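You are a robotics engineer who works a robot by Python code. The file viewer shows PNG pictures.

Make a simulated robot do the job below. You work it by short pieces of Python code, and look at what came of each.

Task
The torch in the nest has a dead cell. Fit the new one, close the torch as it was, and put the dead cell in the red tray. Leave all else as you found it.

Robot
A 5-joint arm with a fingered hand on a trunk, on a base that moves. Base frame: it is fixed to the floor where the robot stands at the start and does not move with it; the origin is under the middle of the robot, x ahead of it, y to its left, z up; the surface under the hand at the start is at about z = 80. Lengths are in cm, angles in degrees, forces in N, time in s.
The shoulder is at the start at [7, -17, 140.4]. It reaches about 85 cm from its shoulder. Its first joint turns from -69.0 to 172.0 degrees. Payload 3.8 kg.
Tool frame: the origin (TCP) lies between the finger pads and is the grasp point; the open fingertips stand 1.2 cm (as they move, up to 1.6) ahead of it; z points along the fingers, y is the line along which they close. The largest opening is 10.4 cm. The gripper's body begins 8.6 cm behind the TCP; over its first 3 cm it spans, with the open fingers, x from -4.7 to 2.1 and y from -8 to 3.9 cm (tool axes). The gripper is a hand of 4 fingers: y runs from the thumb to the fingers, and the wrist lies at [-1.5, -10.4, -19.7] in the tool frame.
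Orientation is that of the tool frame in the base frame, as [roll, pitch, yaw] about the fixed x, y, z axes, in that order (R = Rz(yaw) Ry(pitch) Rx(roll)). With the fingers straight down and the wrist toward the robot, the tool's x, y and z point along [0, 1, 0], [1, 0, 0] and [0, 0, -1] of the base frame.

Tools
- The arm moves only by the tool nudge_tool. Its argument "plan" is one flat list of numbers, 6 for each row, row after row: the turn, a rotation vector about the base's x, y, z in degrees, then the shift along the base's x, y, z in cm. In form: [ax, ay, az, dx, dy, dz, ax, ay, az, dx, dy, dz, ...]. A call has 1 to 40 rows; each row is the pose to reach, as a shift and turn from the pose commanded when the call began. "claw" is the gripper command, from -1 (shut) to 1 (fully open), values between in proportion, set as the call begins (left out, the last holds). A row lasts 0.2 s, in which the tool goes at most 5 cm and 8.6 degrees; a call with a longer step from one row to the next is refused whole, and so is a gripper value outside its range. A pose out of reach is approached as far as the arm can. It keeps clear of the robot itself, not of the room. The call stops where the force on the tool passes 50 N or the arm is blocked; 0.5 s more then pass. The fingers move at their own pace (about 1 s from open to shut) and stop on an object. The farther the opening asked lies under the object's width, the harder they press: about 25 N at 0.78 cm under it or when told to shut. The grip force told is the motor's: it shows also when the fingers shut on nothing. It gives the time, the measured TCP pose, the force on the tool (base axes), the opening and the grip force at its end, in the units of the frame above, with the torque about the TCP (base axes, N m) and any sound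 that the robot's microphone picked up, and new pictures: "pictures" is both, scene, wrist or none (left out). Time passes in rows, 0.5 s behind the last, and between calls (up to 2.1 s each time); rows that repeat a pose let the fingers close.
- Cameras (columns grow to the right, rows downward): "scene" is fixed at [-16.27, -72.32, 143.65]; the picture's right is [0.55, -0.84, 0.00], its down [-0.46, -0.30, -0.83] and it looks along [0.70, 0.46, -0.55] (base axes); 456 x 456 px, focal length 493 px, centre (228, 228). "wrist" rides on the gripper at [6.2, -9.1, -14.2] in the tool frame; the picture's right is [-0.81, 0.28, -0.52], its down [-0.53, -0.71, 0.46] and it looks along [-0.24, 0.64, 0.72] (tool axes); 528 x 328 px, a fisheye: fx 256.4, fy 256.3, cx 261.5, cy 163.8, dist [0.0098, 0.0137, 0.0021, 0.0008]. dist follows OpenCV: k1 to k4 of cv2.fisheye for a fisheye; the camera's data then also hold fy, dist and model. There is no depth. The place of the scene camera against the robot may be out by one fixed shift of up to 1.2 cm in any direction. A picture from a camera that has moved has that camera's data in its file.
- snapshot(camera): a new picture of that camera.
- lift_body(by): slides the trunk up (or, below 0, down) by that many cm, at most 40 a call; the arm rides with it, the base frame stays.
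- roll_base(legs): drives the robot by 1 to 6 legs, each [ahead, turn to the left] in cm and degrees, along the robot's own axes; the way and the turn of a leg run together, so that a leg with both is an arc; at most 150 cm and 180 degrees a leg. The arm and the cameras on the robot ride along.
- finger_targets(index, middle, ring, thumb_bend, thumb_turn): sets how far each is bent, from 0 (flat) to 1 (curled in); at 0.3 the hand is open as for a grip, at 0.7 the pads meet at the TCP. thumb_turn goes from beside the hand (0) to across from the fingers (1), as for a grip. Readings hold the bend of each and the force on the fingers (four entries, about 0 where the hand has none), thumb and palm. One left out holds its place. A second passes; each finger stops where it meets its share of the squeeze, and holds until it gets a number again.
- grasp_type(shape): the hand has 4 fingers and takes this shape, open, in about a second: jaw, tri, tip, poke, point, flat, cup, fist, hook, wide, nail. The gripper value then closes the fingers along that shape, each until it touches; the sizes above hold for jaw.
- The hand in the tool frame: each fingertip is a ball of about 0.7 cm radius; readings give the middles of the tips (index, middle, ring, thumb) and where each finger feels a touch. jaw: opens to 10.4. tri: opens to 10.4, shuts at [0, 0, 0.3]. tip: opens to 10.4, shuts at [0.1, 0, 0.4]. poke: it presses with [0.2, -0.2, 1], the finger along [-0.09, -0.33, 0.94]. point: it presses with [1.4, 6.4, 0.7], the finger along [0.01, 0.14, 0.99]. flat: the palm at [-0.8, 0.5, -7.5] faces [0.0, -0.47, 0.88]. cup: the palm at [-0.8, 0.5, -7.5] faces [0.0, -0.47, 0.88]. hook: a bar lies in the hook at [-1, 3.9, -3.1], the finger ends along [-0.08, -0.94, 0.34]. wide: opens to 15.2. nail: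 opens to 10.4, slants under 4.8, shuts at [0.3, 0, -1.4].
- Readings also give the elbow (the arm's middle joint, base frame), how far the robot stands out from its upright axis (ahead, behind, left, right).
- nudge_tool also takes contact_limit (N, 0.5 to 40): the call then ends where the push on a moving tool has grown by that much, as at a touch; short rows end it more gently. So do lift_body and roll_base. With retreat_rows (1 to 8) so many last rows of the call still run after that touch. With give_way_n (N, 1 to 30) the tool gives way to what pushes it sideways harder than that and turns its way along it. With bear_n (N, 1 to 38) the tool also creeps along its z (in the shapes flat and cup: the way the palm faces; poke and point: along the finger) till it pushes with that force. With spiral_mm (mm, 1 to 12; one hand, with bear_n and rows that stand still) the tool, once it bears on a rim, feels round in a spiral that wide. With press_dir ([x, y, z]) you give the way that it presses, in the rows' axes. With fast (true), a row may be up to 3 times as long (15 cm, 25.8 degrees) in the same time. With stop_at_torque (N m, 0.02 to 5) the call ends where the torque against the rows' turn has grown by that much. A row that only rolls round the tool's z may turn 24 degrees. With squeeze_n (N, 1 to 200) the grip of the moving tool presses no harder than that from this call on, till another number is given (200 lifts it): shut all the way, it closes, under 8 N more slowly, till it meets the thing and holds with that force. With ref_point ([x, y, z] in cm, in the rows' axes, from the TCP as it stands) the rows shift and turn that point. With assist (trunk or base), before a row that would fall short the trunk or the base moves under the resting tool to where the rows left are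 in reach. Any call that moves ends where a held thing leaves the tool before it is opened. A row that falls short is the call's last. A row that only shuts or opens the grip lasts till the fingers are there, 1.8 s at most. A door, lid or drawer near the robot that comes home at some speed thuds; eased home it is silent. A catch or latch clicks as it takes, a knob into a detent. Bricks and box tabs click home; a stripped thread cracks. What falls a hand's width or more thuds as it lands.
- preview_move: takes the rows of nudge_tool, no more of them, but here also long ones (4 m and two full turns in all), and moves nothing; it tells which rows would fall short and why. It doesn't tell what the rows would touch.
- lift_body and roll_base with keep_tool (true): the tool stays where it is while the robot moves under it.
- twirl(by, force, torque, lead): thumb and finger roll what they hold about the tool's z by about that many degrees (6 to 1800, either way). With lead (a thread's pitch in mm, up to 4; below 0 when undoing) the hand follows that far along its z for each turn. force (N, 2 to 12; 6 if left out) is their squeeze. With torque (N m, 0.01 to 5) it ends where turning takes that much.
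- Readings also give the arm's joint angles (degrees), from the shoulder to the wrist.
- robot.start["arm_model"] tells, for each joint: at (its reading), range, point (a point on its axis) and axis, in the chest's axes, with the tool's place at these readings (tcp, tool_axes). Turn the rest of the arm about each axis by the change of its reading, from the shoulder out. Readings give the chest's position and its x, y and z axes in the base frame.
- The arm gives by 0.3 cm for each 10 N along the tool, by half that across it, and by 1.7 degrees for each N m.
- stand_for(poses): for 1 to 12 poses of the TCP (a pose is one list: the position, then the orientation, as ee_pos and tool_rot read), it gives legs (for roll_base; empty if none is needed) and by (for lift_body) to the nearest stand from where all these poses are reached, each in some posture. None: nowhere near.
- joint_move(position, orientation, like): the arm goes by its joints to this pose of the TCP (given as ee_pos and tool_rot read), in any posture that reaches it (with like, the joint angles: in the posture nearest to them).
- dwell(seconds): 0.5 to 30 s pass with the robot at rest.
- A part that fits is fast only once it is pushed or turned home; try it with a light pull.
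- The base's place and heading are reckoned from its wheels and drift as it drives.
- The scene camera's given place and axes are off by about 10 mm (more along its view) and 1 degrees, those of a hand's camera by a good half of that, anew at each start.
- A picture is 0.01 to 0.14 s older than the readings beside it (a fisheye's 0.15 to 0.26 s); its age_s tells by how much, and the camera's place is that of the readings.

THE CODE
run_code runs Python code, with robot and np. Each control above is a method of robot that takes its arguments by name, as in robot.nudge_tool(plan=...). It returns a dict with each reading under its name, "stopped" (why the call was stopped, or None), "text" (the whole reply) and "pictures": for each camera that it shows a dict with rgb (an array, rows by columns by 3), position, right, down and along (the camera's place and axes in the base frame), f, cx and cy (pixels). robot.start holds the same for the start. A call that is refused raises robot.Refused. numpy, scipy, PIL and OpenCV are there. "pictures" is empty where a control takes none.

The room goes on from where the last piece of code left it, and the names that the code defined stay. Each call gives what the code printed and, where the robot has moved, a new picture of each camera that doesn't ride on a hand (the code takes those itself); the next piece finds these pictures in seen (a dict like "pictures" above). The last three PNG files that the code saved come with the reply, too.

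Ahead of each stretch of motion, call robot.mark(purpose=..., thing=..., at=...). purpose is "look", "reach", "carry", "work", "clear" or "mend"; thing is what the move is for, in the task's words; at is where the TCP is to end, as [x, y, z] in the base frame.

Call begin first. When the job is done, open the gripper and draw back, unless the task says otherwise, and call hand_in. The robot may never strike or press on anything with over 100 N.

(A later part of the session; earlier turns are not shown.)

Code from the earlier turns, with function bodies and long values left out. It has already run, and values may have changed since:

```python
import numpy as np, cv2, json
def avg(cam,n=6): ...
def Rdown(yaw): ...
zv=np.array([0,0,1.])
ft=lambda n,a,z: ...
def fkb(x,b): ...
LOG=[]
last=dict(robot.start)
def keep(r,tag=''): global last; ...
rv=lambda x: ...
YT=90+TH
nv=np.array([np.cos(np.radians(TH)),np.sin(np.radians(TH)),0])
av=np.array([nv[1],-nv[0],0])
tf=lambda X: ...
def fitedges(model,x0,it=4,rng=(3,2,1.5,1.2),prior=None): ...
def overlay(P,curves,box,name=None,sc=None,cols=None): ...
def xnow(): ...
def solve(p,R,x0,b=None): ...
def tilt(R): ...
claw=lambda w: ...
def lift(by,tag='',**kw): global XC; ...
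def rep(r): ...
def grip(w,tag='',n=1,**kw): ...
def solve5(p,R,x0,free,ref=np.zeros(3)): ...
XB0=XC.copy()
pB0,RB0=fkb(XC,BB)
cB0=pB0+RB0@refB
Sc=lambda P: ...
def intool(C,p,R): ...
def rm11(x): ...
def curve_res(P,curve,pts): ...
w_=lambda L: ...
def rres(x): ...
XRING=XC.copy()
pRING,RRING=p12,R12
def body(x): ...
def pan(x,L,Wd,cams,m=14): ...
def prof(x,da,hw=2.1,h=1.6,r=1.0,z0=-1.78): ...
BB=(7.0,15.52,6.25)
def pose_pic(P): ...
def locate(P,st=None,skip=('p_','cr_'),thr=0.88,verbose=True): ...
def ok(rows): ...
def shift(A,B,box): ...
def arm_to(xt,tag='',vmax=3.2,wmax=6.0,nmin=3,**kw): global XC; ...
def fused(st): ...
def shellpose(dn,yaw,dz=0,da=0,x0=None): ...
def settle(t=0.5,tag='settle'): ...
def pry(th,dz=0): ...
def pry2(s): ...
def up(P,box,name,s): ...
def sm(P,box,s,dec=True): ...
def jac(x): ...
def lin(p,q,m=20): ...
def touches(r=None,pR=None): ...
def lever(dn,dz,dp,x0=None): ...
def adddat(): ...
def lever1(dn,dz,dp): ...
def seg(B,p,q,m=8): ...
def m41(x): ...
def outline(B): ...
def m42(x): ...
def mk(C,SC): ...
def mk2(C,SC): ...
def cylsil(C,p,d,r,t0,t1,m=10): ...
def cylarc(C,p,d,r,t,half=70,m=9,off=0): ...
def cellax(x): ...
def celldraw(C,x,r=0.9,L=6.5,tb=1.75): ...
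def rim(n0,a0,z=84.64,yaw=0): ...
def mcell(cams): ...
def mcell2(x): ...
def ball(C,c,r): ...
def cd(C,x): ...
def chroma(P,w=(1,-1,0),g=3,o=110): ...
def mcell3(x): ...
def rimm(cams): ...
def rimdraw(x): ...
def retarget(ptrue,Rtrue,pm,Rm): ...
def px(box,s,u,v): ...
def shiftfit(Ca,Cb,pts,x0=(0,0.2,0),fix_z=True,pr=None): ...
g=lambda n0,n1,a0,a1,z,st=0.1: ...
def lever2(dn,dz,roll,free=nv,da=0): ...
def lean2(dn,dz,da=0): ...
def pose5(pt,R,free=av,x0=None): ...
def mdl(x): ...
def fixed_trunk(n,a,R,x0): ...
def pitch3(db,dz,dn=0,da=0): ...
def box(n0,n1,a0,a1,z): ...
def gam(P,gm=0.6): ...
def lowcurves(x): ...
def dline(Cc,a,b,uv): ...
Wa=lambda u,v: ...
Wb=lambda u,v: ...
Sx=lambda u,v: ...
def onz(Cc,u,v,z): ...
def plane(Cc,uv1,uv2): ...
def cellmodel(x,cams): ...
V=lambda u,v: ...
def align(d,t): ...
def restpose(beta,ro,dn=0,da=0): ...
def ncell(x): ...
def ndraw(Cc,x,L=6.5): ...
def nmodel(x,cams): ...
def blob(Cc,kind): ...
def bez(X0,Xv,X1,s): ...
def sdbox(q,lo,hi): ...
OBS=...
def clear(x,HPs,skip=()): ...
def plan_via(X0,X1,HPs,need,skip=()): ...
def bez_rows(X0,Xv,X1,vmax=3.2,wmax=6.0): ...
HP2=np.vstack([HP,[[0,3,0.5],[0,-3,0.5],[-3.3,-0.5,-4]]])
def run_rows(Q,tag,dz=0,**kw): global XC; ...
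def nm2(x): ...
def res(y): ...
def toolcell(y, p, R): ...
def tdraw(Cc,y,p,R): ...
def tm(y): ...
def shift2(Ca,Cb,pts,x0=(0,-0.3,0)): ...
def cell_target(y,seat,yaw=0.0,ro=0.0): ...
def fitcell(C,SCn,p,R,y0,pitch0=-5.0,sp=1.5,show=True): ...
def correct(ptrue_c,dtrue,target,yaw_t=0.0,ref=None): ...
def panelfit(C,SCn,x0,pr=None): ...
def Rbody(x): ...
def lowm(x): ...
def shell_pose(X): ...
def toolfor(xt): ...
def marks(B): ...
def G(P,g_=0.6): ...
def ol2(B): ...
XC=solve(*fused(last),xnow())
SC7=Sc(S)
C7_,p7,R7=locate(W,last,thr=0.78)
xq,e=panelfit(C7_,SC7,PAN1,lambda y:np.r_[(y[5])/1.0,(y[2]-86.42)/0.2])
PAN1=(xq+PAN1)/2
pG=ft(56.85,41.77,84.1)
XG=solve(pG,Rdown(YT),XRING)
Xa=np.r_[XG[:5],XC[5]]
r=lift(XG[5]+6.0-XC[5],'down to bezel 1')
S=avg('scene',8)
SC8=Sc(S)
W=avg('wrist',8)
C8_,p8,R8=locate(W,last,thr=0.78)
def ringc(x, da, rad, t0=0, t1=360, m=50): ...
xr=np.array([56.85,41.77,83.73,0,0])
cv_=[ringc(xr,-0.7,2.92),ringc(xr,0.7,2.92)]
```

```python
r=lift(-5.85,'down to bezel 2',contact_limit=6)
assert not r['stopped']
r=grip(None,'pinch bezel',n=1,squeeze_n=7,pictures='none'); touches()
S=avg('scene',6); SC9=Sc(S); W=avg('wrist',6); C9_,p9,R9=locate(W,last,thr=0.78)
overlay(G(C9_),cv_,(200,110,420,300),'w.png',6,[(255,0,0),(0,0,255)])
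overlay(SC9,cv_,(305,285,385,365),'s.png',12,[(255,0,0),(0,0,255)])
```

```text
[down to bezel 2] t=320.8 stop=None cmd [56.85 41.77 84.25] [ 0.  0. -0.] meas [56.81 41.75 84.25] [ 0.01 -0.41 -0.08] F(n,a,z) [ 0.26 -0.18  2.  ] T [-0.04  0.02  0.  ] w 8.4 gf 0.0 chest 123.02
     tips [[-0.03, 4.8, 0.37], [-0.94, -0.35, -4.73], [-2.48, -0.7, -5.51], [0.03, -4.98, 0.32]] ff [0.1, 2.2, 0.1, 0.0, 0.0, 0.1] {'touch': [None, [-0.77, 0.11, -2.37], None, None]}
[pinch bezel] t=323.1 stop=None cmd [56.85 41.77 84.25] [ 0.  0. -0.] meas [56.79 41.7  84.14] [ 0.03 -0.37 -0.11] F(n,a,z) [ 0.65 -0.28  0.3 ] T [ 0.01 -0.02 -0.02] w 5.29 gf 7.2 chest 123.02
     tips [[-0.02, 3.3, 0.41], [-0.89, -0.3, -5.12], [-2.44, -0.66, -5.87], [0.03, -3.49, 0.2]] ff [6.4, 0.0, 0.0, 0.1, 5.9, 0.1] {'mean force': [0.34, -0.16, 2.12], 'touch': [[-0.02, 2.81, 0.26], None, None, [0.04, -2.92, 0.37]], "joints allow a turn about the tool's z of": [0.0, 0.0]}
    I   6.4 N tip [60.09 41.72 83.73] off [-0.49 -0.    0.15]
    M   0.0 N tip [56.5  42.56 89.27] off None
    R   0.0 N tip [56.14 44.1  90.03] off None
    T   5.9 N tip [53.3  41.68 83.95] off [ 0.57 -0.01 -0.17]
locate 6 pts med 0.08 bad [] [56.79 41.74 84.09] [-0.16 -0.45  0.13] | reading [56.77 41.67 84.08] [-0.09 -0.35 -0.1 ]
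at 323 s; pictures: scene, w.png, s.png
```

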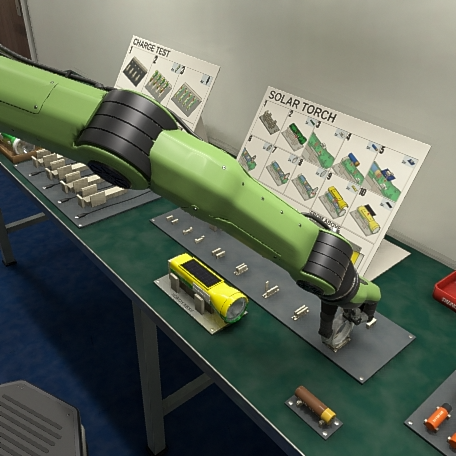

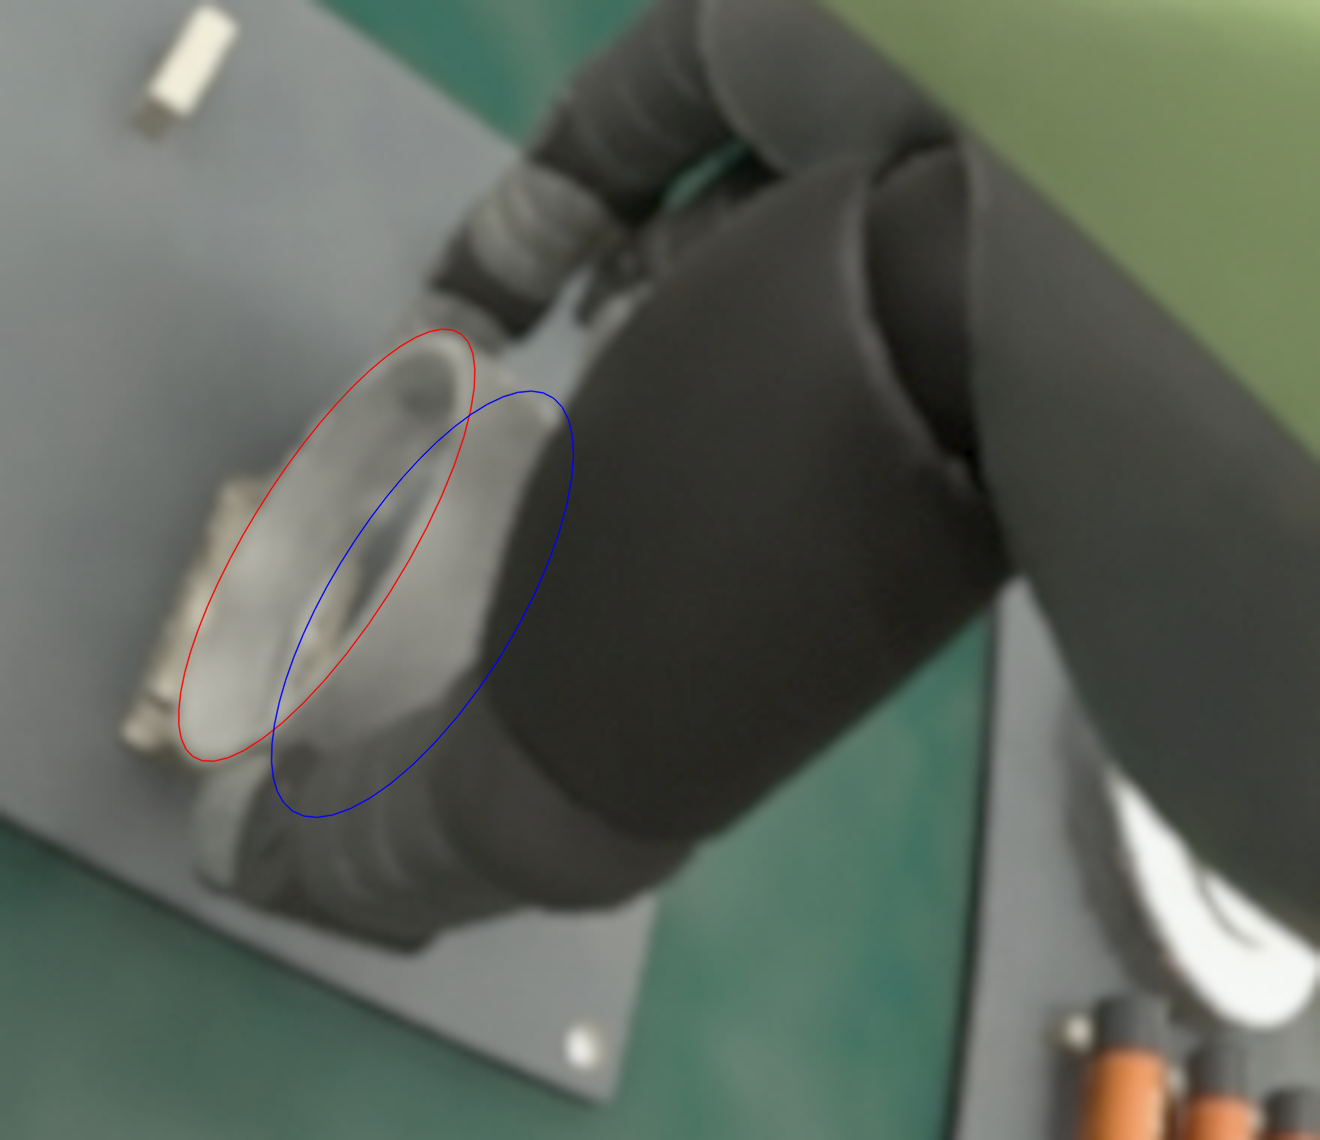

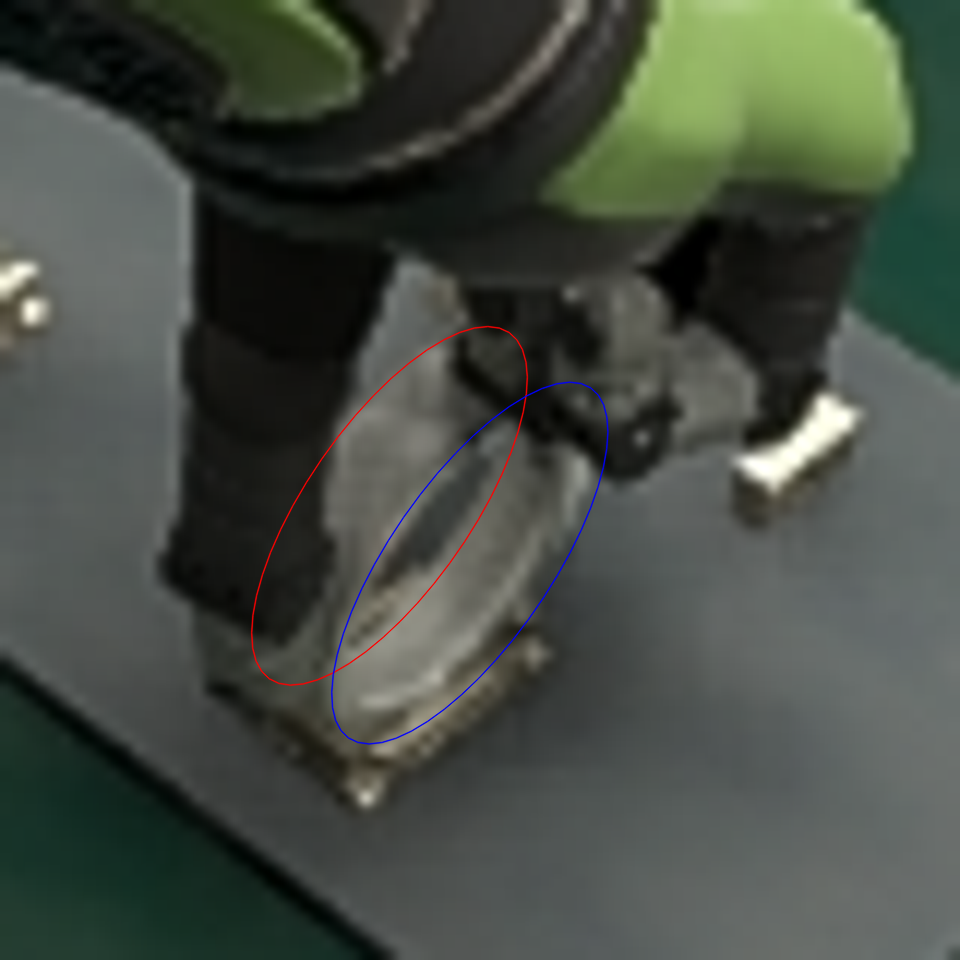

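```python
Bp=body(PAN1); cH=Bp([0,9.755,-1.78])[0]; print('home',tf(cH))
refR=np.array([0.0,-0.1,0.3])
RH=rv([0,0,0.5])@Rdown(YT)
XH=solve(cH-RH@refR,RH,XB0); print(XH)
def rp(da,dn=0,dz=0,R=None,ref=None,x0=None,trunk=None):
    x0=XH.copy() if x0 is None else x0.copy()
    if trunk is not None: x0[5]=trunk
    return solve5(cH+av*da+nv*dn+zv*dz,RH if R is None else R,x0,av,refR if ref is None else ref)
for da in (0,1,2,2.7): print(da,rp(da))
Xpre,_=rp(2.7); X0=np.r_[XC[:5],XH[5]]
for s in np.linspace(0,1,11):
    X=X0+(Xpre-X0)*s; p,R=fkb(X,BB); print(round(s,1),tf(p+R@refR),tilt(R).round(1),round(clear(X,HP2,skip=('bezel',)),1))
```

```text
home [45.98 27.77 84.68]
[-48.99  65.2   79.26  -3.21  81.88 139.12]
0 (array([-48.99,  65.2 ,  79.26,  -3.21,  81.88, 139.12]), np.float64(-3.512579524790294e-08))
1 (array([-48.78,  65.15,  77.12,  -1.14,  81.79, 139.12]), np.float64(0.1778667237969876))
2 (array([-48.43,  64.98,  74.88,   0.99,  81.54, 139.12]), np.float64(0.44804132154429316))
2.7 (array([-48.1 ,  64.79,  73.25,   2.51,  81.28, 139.12]), np.float64(0.695374846160078))
0.0 [ 56.75  41.77 100.24] [ 0.  0. -0.] 16.5
0.1 [55.49 41.27 98.35] [-0.1 -0.1  0. ] 15.7
0.2 [54.26 40.61 96.51] [-0.2 -0.1  0. ] 13.8
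0.3 [53.06 39.79 94.74] [-0.3 -0.2 -0. ] 12.2
0.4 [51.9  38.84 93.03] [-0.4 -0.2 -0. ] 10.6
0.5 [50.78 37.74 91.41] [-0.5 -0.2 -0.1] 9.0
0.6 [49.71 36.52 89.86] [-0.6 -0.2 -0.1] 7.4
0.7 [48.7  35.17 88.41] [-0.6 -0.2 -0.2] 6.0
0.8 [47.73 33.7  87.06] [-0.6 -0.1 -0.3] 4.6
0.9 [46.83 32.13 85.82] [-0.7 -0.1 -0.4] 3.3
1.0 [45.98 30.47 84.68] [-0.7 -0.  -0.5] 2.0
at 323 s; pictures: none, as the robot has not moved
```

```python
robot.mark(purpose="carry",thing="torch bezel",at=[float(v) for v in fkb(XH,BB)[0]])
r=lift(XH[5]-XC[5],'lift bezel')
assert not r['stopped'] and r['grip_width']>4.9
r=arm_to(Xpre,'bezel to neck',vmax=2.6,pictures='none'); touches()
S=avg('scene',8); SCa=Sc(S); W=avg('wrist',8); Ca,pa,Ra=locate(W,last,thr=0.78)
xr=np.r_[tf(pa+Ra@refR),0.5,0]; print(xr)
neck=lambda x:[body(x)([[2.62*np.cos(t),a_,-1.78+2.62*np.sin(t)] for t in np.linspace(0,2*np.pi,50)]) for a_ in (10.1,)]
cv_=[ringc(xr,-0.7,2.92),ringc(xr,0.7,2.92)]+neck(PAN1); cols=[(255,0,0),(0,0,255),(255,0,255)]
overlay(G(Ca,0.8),cv_,(160,120,340,280),'w.png',7,cols)
overlay(G(SCa,0.8),cv_,(200,270,280,345),'s.png',14,cols)
```

```text
[lift bezel] t=325.6 stop=None cmd [ 56.85  41.77 100.54] [ 0.  0. -0.] meas [ 56.72  41.76 100.44] [-0.08  0.12 -0.02] F(n,a,z) [ 0.34  0.11 -0.3 ] T [-0.01  0.01  0.01] w 5.22 gf 6.7 chest 139.26
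     tips [[-0.02, 3.3, 0.41], [-0.86, -0.2, -5.9], [-2.52, -0.52, -6.65], [0.03, -3.49, 0.2]] ff [6.5, 0.0, 0.0, 0.0, 6.5, 0.1] {'touch': [[-0.02, 2.75, 0.42], None, None, [-0.03, -2.87, 0.37]]}
preview ok for dz [-0.25, 0, 0.25]
[bezel to neck] t=329.1 stop=None cmd [46.08 30.47 84.98] [-0.7 -0.  -0.5] meas [45.99 30.26 84.83] [-0.83 -0.17 -0.35] F(n,a,z) [-0.41  0.01  0.3 ] T [ 0.01 -0.02  0.02] w 5.19 gf 7.6 chest 139.27
     tips [[-0.02, 3.3, 0.41], [-0.86, -0.2, -5.9], [-2.52, -0.52, -6.65], [0.03, -3.49, 0.2]] ff [6.4, 0.0, 0.1, 0.0, 6.5, 0.1] {'touch': [[-0.04, 2.77, 0.29], None, None, [-0.01, -2.96, 0.36]], "joints allow a turn about the tool's z of": [0.0, 0.0]}
    I   6.4 N tip [49.29 30.26 84.47] off [-0.53  0.02  0.11]
    M   0.0 N tip [45.71 31.11 90.73] off None
    R   0.1 N tip [45.38 32.77 91.48] off None
    T   6.5 N tip [42.5  30.25 84.58] off [ 0.53  0.04 -0.15]
locate 13 pts med 0.17 bad [('m2', np.float64(1.0))] [46.07 30.41 84.97] [-0.68 -0.19 -0.46] | reading [46.03 30.13 84.95] [-0.93 -0.15 -0.47]
[45.98 30.41 84.67  0.5   0.  ]
at 329 s; pictures: scene, w.png, s.png
```

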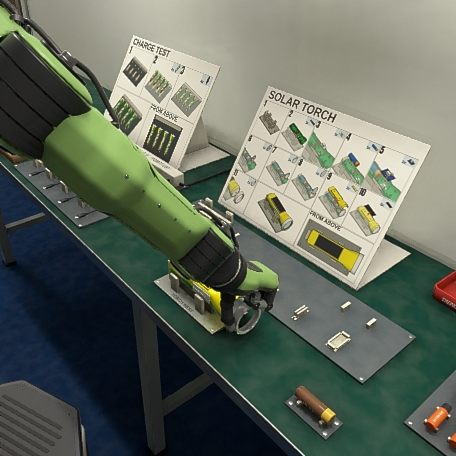

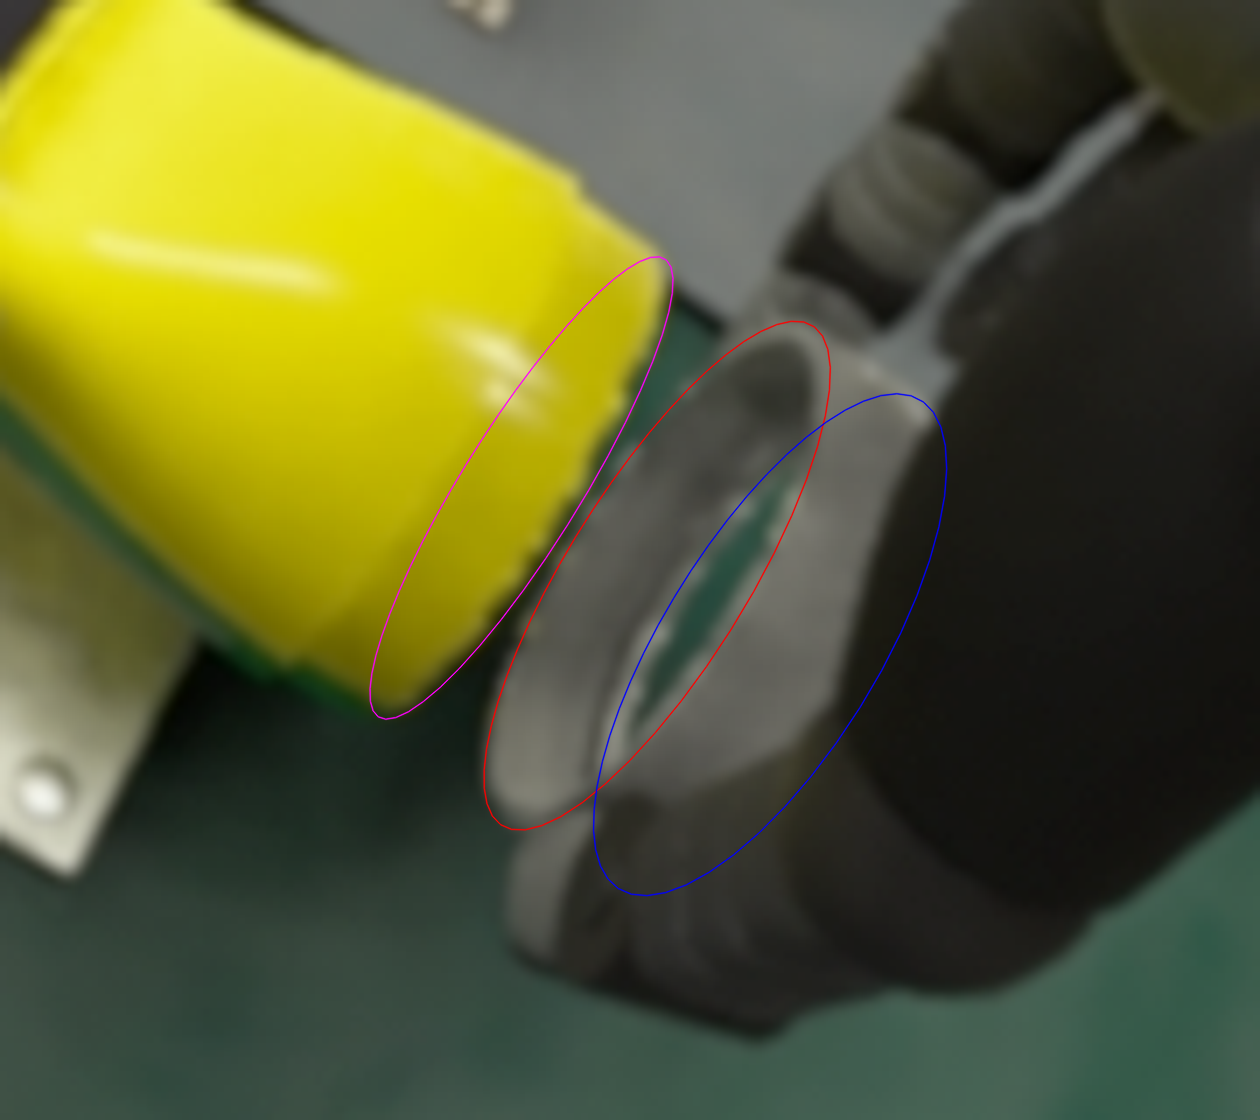

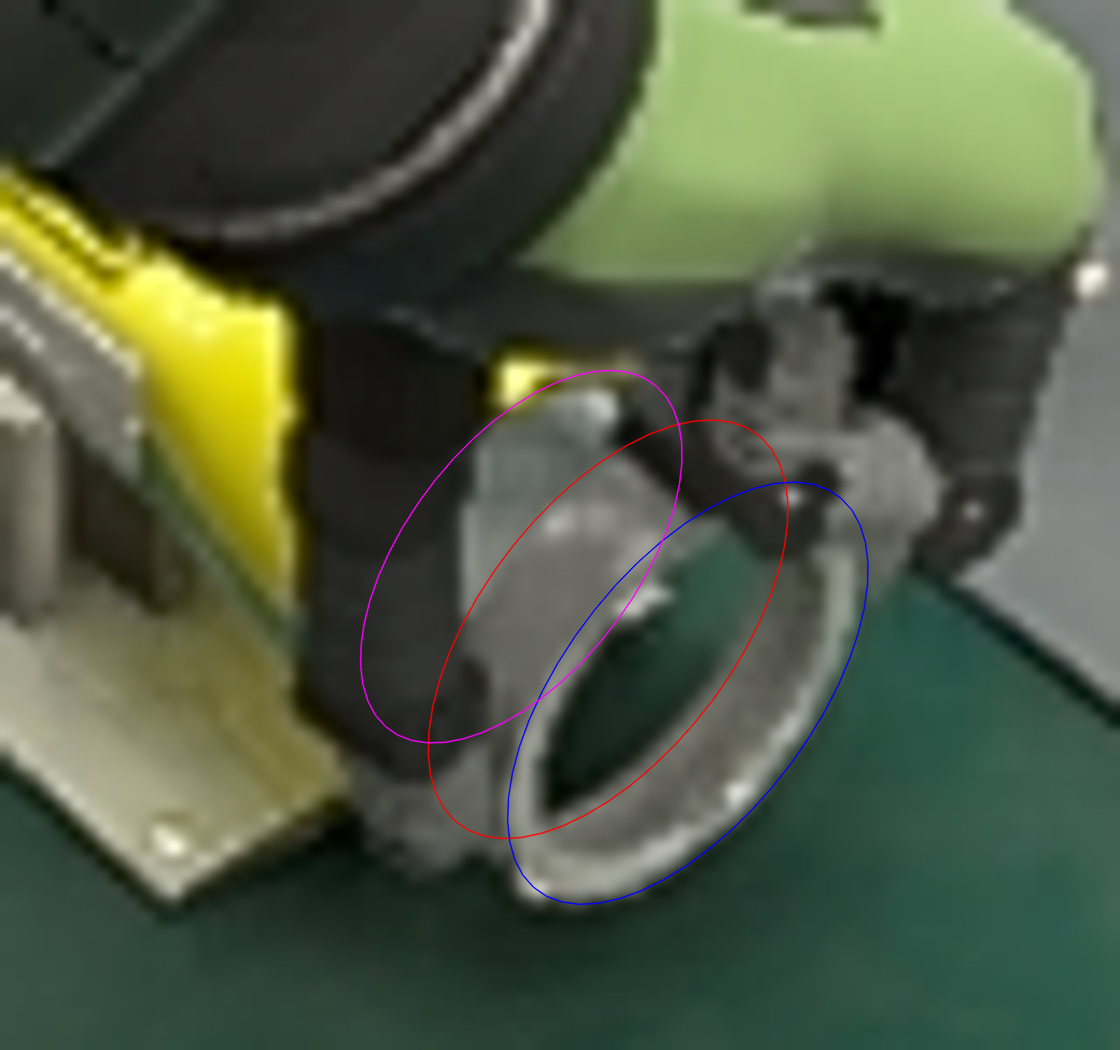

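```python
def mring(x):
    r0=x[5]
    return [(Ca,ringc(x,-0.7,r0,200,340,20)),(Ca,ringc(x,-0.7,r0,135,200,10)),(Ca,ringc(x,-0.7,r0,-20,5,5)),
            (Ca,np.array([ringc(x,d,r0,36,36,1)[0] for d in np.linspace(0.0,0.6,4)])),
            (SCa,ringc(x,0.7,r0,185,350,24)),(SCa,ringc(x,-0.7,r0,85,125,6))]
xr0=np.r_[xr,2.92]
xr1,e=fitedges(mring,xr0,rng=(2,1.5,1.2,1),prior=lambda y:np.r_[(y[5]-2.92)/0.05,(y[3]-0.5)/2,y[4]/3]); print('ring',xr1,e)
def mneck(x):
    r0=x[5]
    return [(Ca,ringc(x,0,r0,40,160,24)),(Ca,np.array([ringc(x,d,r0,33,33,1)[0] for d in np.linspace(-0.8,-0.2,4)])),(Ca,np.array([ringc(x,d,r0,205,205,1)[0] for d in np.linspace(-0.8,-0.2,4)])),
            (SC8,ringc(x,0,r0,5,50,8)),(SC8,ringc(x,0,r0,-130,-10,16))]
xn0=np.r_[tf(body(PAN1)([0,10.05,-1.78])[0]),0.5,0,2.62]
xn1,e=fitedges(mneck,xn0,rng=(2,1.5,1.2,1),prior=lambda y:np.r_[(y[5]-2.62)/0.1,(y[3]-0.5)/0.5,y[4]/0.5]); print('neck',xn0,xn1,e)
cv_=[c for P,c in mring(xr1) if P is Ca]+[c for P,c in mneck(xn1) if P is Ca]
overlay(G(Ca,0.7),cv_,(180,130,320,260),'w.png',9)
overlay(G(SCa,0.7),[c for P,c in mring(xr1) if P is SCa],(215,285,275,345),'s.png',16)
overlay(G(SC8,0.7),[c for P,c in mneck(xn1) if P is SC8],(205,275,265,335),'s2.png',16)
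```

```text
ring [46.07 30.35 84.62  1.53  0.32  2.81] 0.5743109004759492
neck [45.98 28.06 84.68  0.5   0.    2.62] [46.08 28.03 84.67  1.23 -0.06  2.6 ] 0.4285125756755692
at 329 s; pictures: w.png, s.png, s2.png
```

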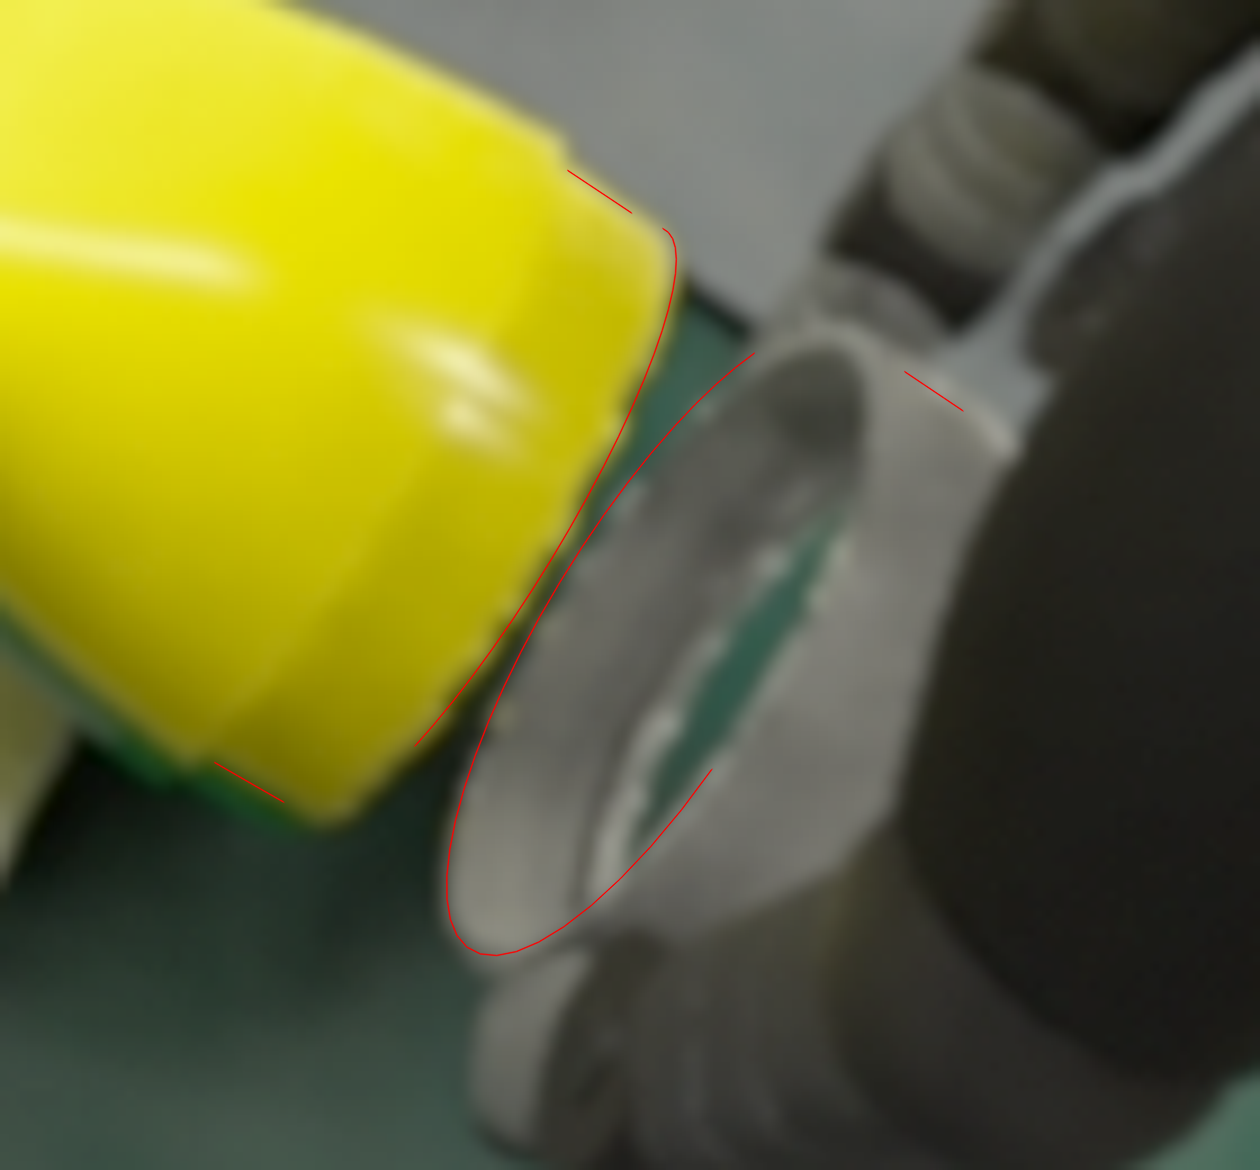

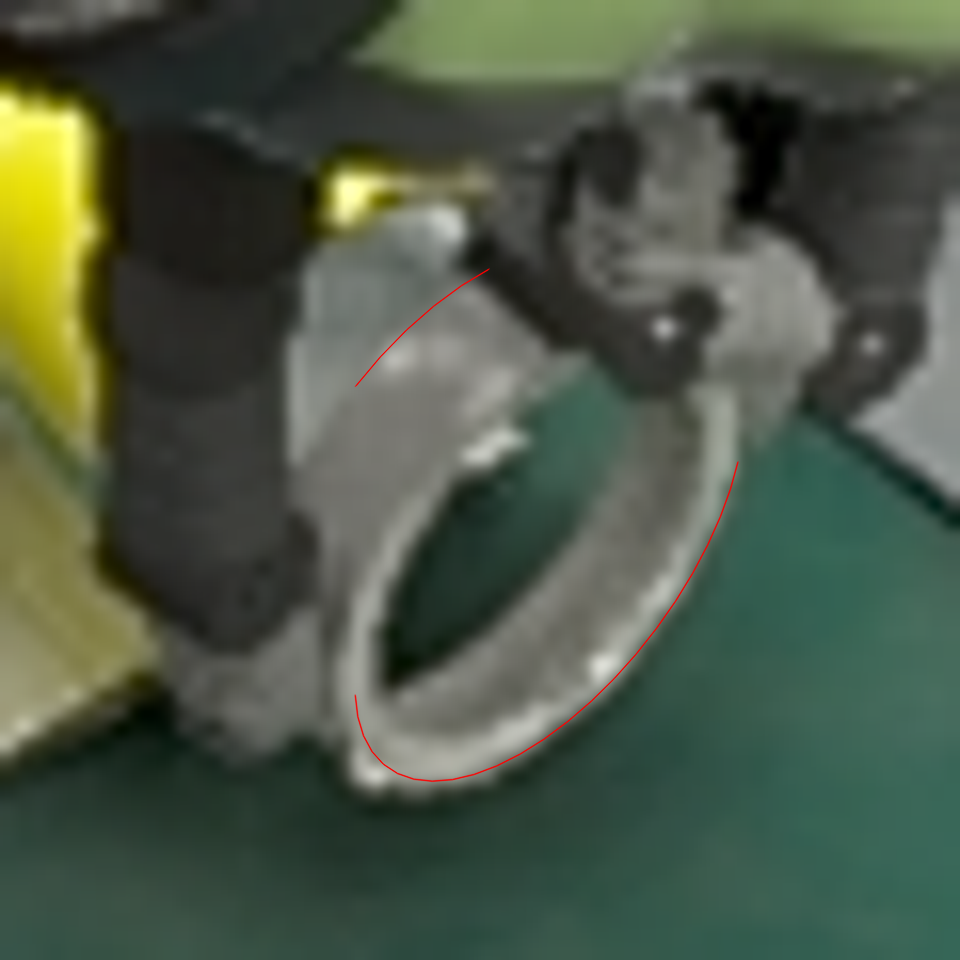

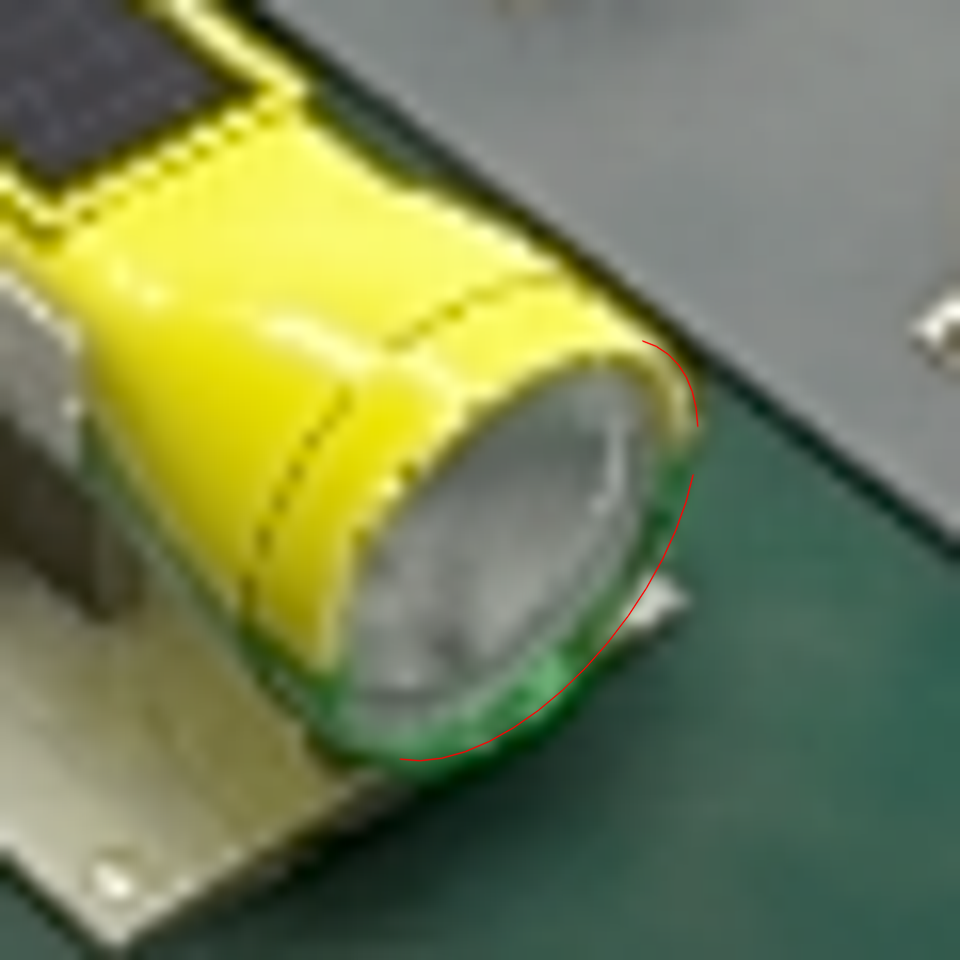

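```python
robot.mark(purpose="work",thing="torch bezel",at=[float(v) for v in fkb(XH,BB)[0]])
Q=[rp(da,dn=0.02)[0] for da in np.linspace(2.7,-0.3,11)[1:]]
r=run_rows(Q,'bezel on',contact_limit=5,pictures='none'); touches()
S=avg('scene',6); SCb=Sc(S); W=avg('wrist',6); Cb,pb,Rb=locate(W,last,thr=0.78)
overlay(G(Cb,0.8),[],(100,60,340,280),'w.png',5)
overlay(G(SCb,0.8),[],(160,240,280,345),'s.png',10)
```

```text
[bezel on] t=331.8 stop=stopped in row 10: the force on the tool changed by as much as was asked; the commanded pose now lies on the row's line, as far along as the tool got cmd [45.92 27.75 84.8 ] [-0.27  0.01 -0.56] meas [45.92 27.75 84.8 ] [-0.27  0.01 -0.56] F(n,a,z) [-0.47 -0.18  2.3 ] T [ 0.02 -0.04  0.03] w 5.21 gf 7.2 chest 139.25
     tips [[-0.02, 3.3, 0.41], [-0.86, -0.2, -5.9], [-2.52, -0.41, -6.64], [0.02, -3.5, 0.25]] ff [6.2, 0.0, 0.1, 0.0, 7.2, 0.1] {'touch': [[0.03, 2.83, 0.34], None, None, [0.07, -2.88, 0.44]], "joints allow a turn about the tool's z of": [20.0, 0.0], 'stopped in row 10': "the force on the tool changed by as much as was asked; the commanded pose now lies on the row's line, as far along as the tool got"}
    I   6.2 N tip [49.22 27.73 84.41] off [-0.47 -0.05  0.07]
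    M   0.0 N tip [45.7  28.61 90.7 ] off None
    R   0.1 N tip [45.5  30.27 91.44] off None
    T   7.2 N tip [42.42 27.76 84.54] off [ 0.62 -0.06 -0.19]
locate 13 pts med 0.10 bad [('m_nr', np.float64(0.6))] [45.96 27.65 84.87] [-0.39 -0.03 -0.47] | reading [46.04 27.5  84.83] [-0.26  0.13 -0.71]
at 332 s; pictures: scene, w.png, s.png
```

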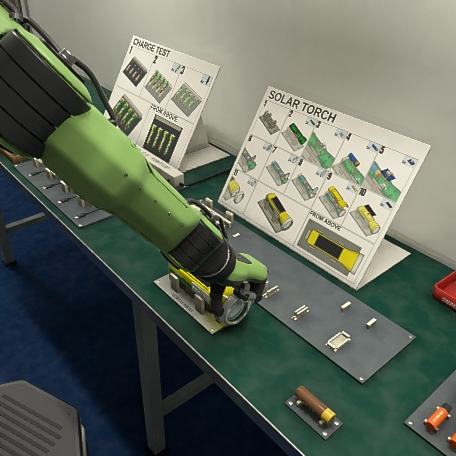

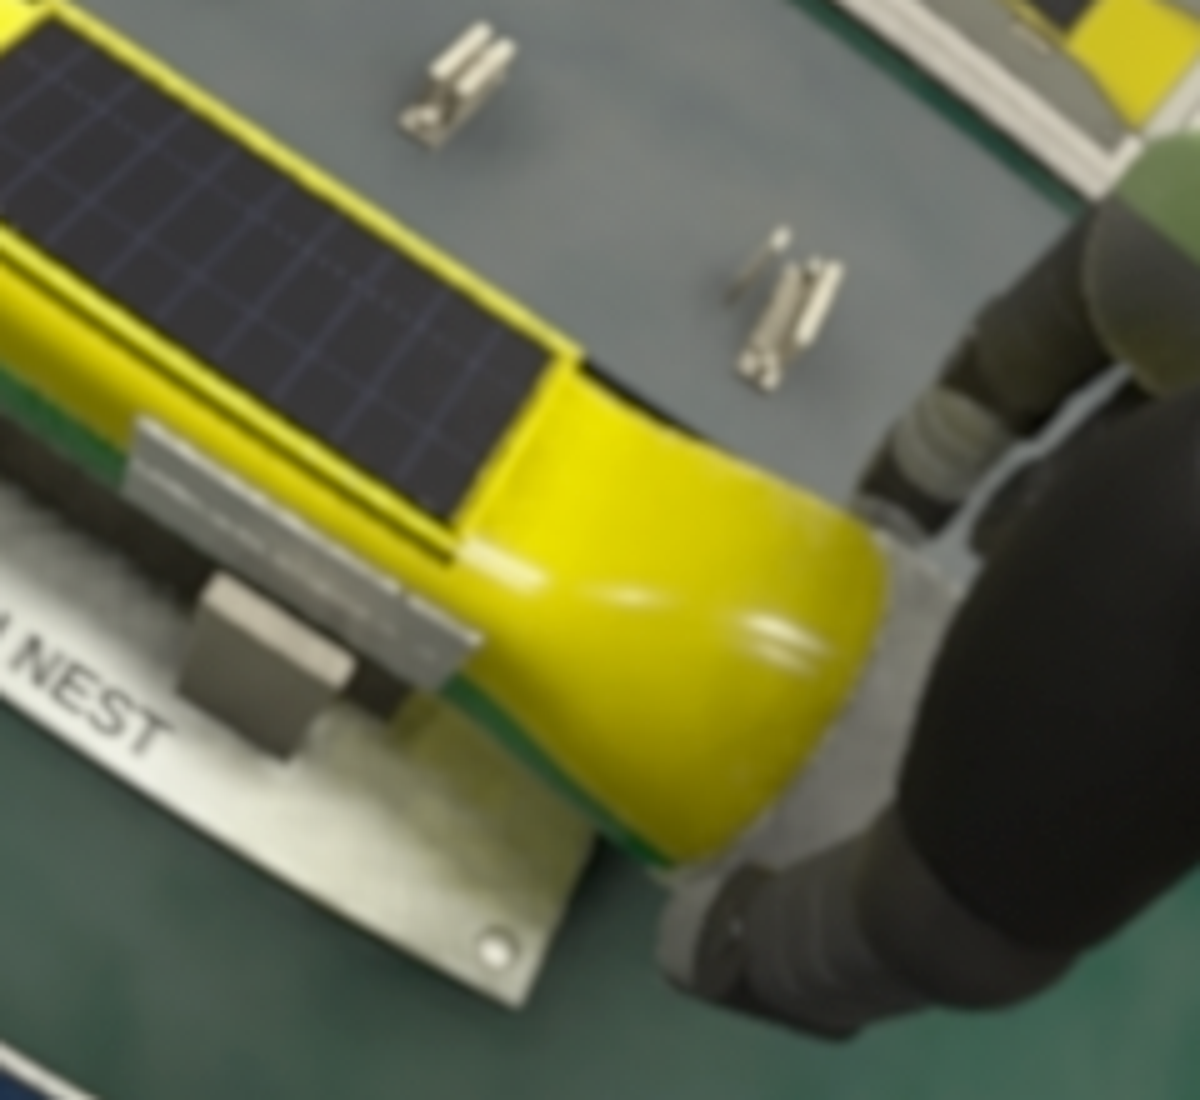

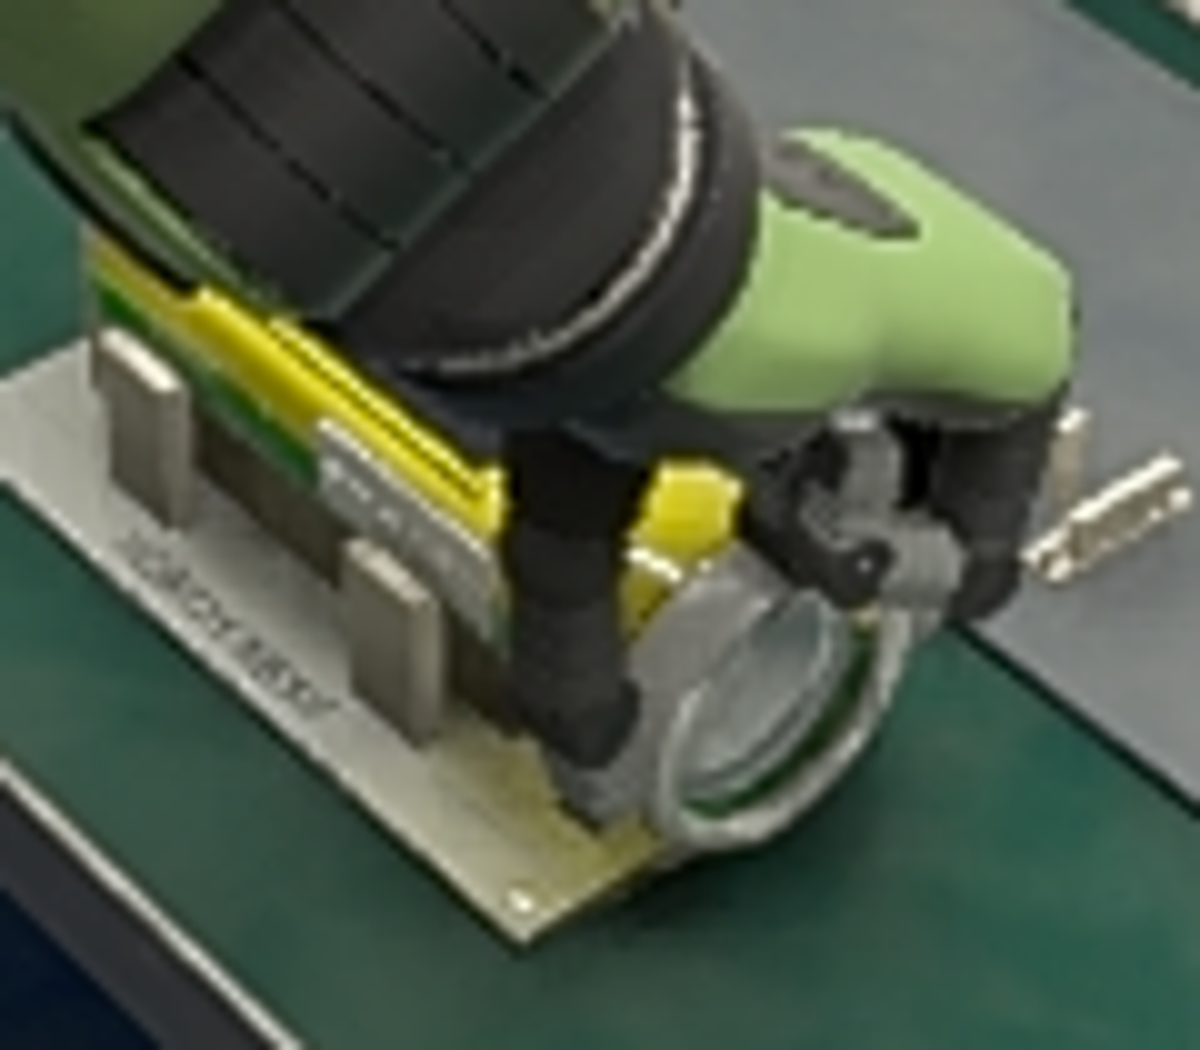

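```python
p_,R_=fkb(XC,BB); c0=p_+R_@refR; print(tf(c0))
Q=[solve5(c0+av*da+zv*0.04,RH,XC,av,refR)[0] for da in np.linspace(0,-1.0,6)[1:]]
Q=[XC.copy()]+Q
r=run_rows(Q,'bezel push',contact_limit=12,squeeze_n=14,claw=-1.0,pictures='none'); touches()
S=avg('scene',6); SCb=Sc(S); W=avg('wrist',6); Cb,pb,Rb=locate(W,last,thr=0.78)
overlay(G(Cb,0.8),[],(100,60,340,280),'w.png',5)
overlay(G(SCb,0.8),[],(160,240,280,345),'s.png',10)
```

```text
[45.82 27.75 84.5 ]
[bezel push] t=333.5 stop=None cmd [45.92 26.75 84.84] [-0.09 -0.   -0.5 ] meas [45.99 27.12 84.86] [ 0.   -0.24 -0.22] F(n,a,z) [-0.27  6.83  1.9 ] T [-0.05  0.05 -0.03] w 4.95 gf 14.2 chest 139.21
     tips [[-0.19, 3.24, 0.43], [-0.86, -0.2, -5.9], [-2.52, -0.41, -6.64], [-0.13, -3.44, 0.3]] ff [13.3, 0.0, 0.0, 0.0, 14.3, 0.0] {'touch': [[-0.05, 2.77, 0.34], None, None, [-0.25, -2.89, 0.36]], "joints allow a turn about the tool's z of": [20.0, 0.0], 'heard': 'snap'}
    I  13.3 N tip [49.23 27.29 84.43] off [-0.47 -0.14  0.09]
    M   0.0 N tip [45.79 27.95 90.77] off None
    R   0.0 N tip [45.59 29.61 91.51] off None
    T  14.3 N tip [42.55 27.26 84.56] off [ 0.55  0.12 -0.06]
locate 13 pts med 0.22 bad [('m_nr', np.float64(0.8))] [46.03 27.2  84.88] [-0.25 -0.29 -0.3 ] | reading [46.07 27.1  84.88] [ 0.   -0.24 -0.4 ]
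at 334 s; pictures: scene, w.png, s.png
```

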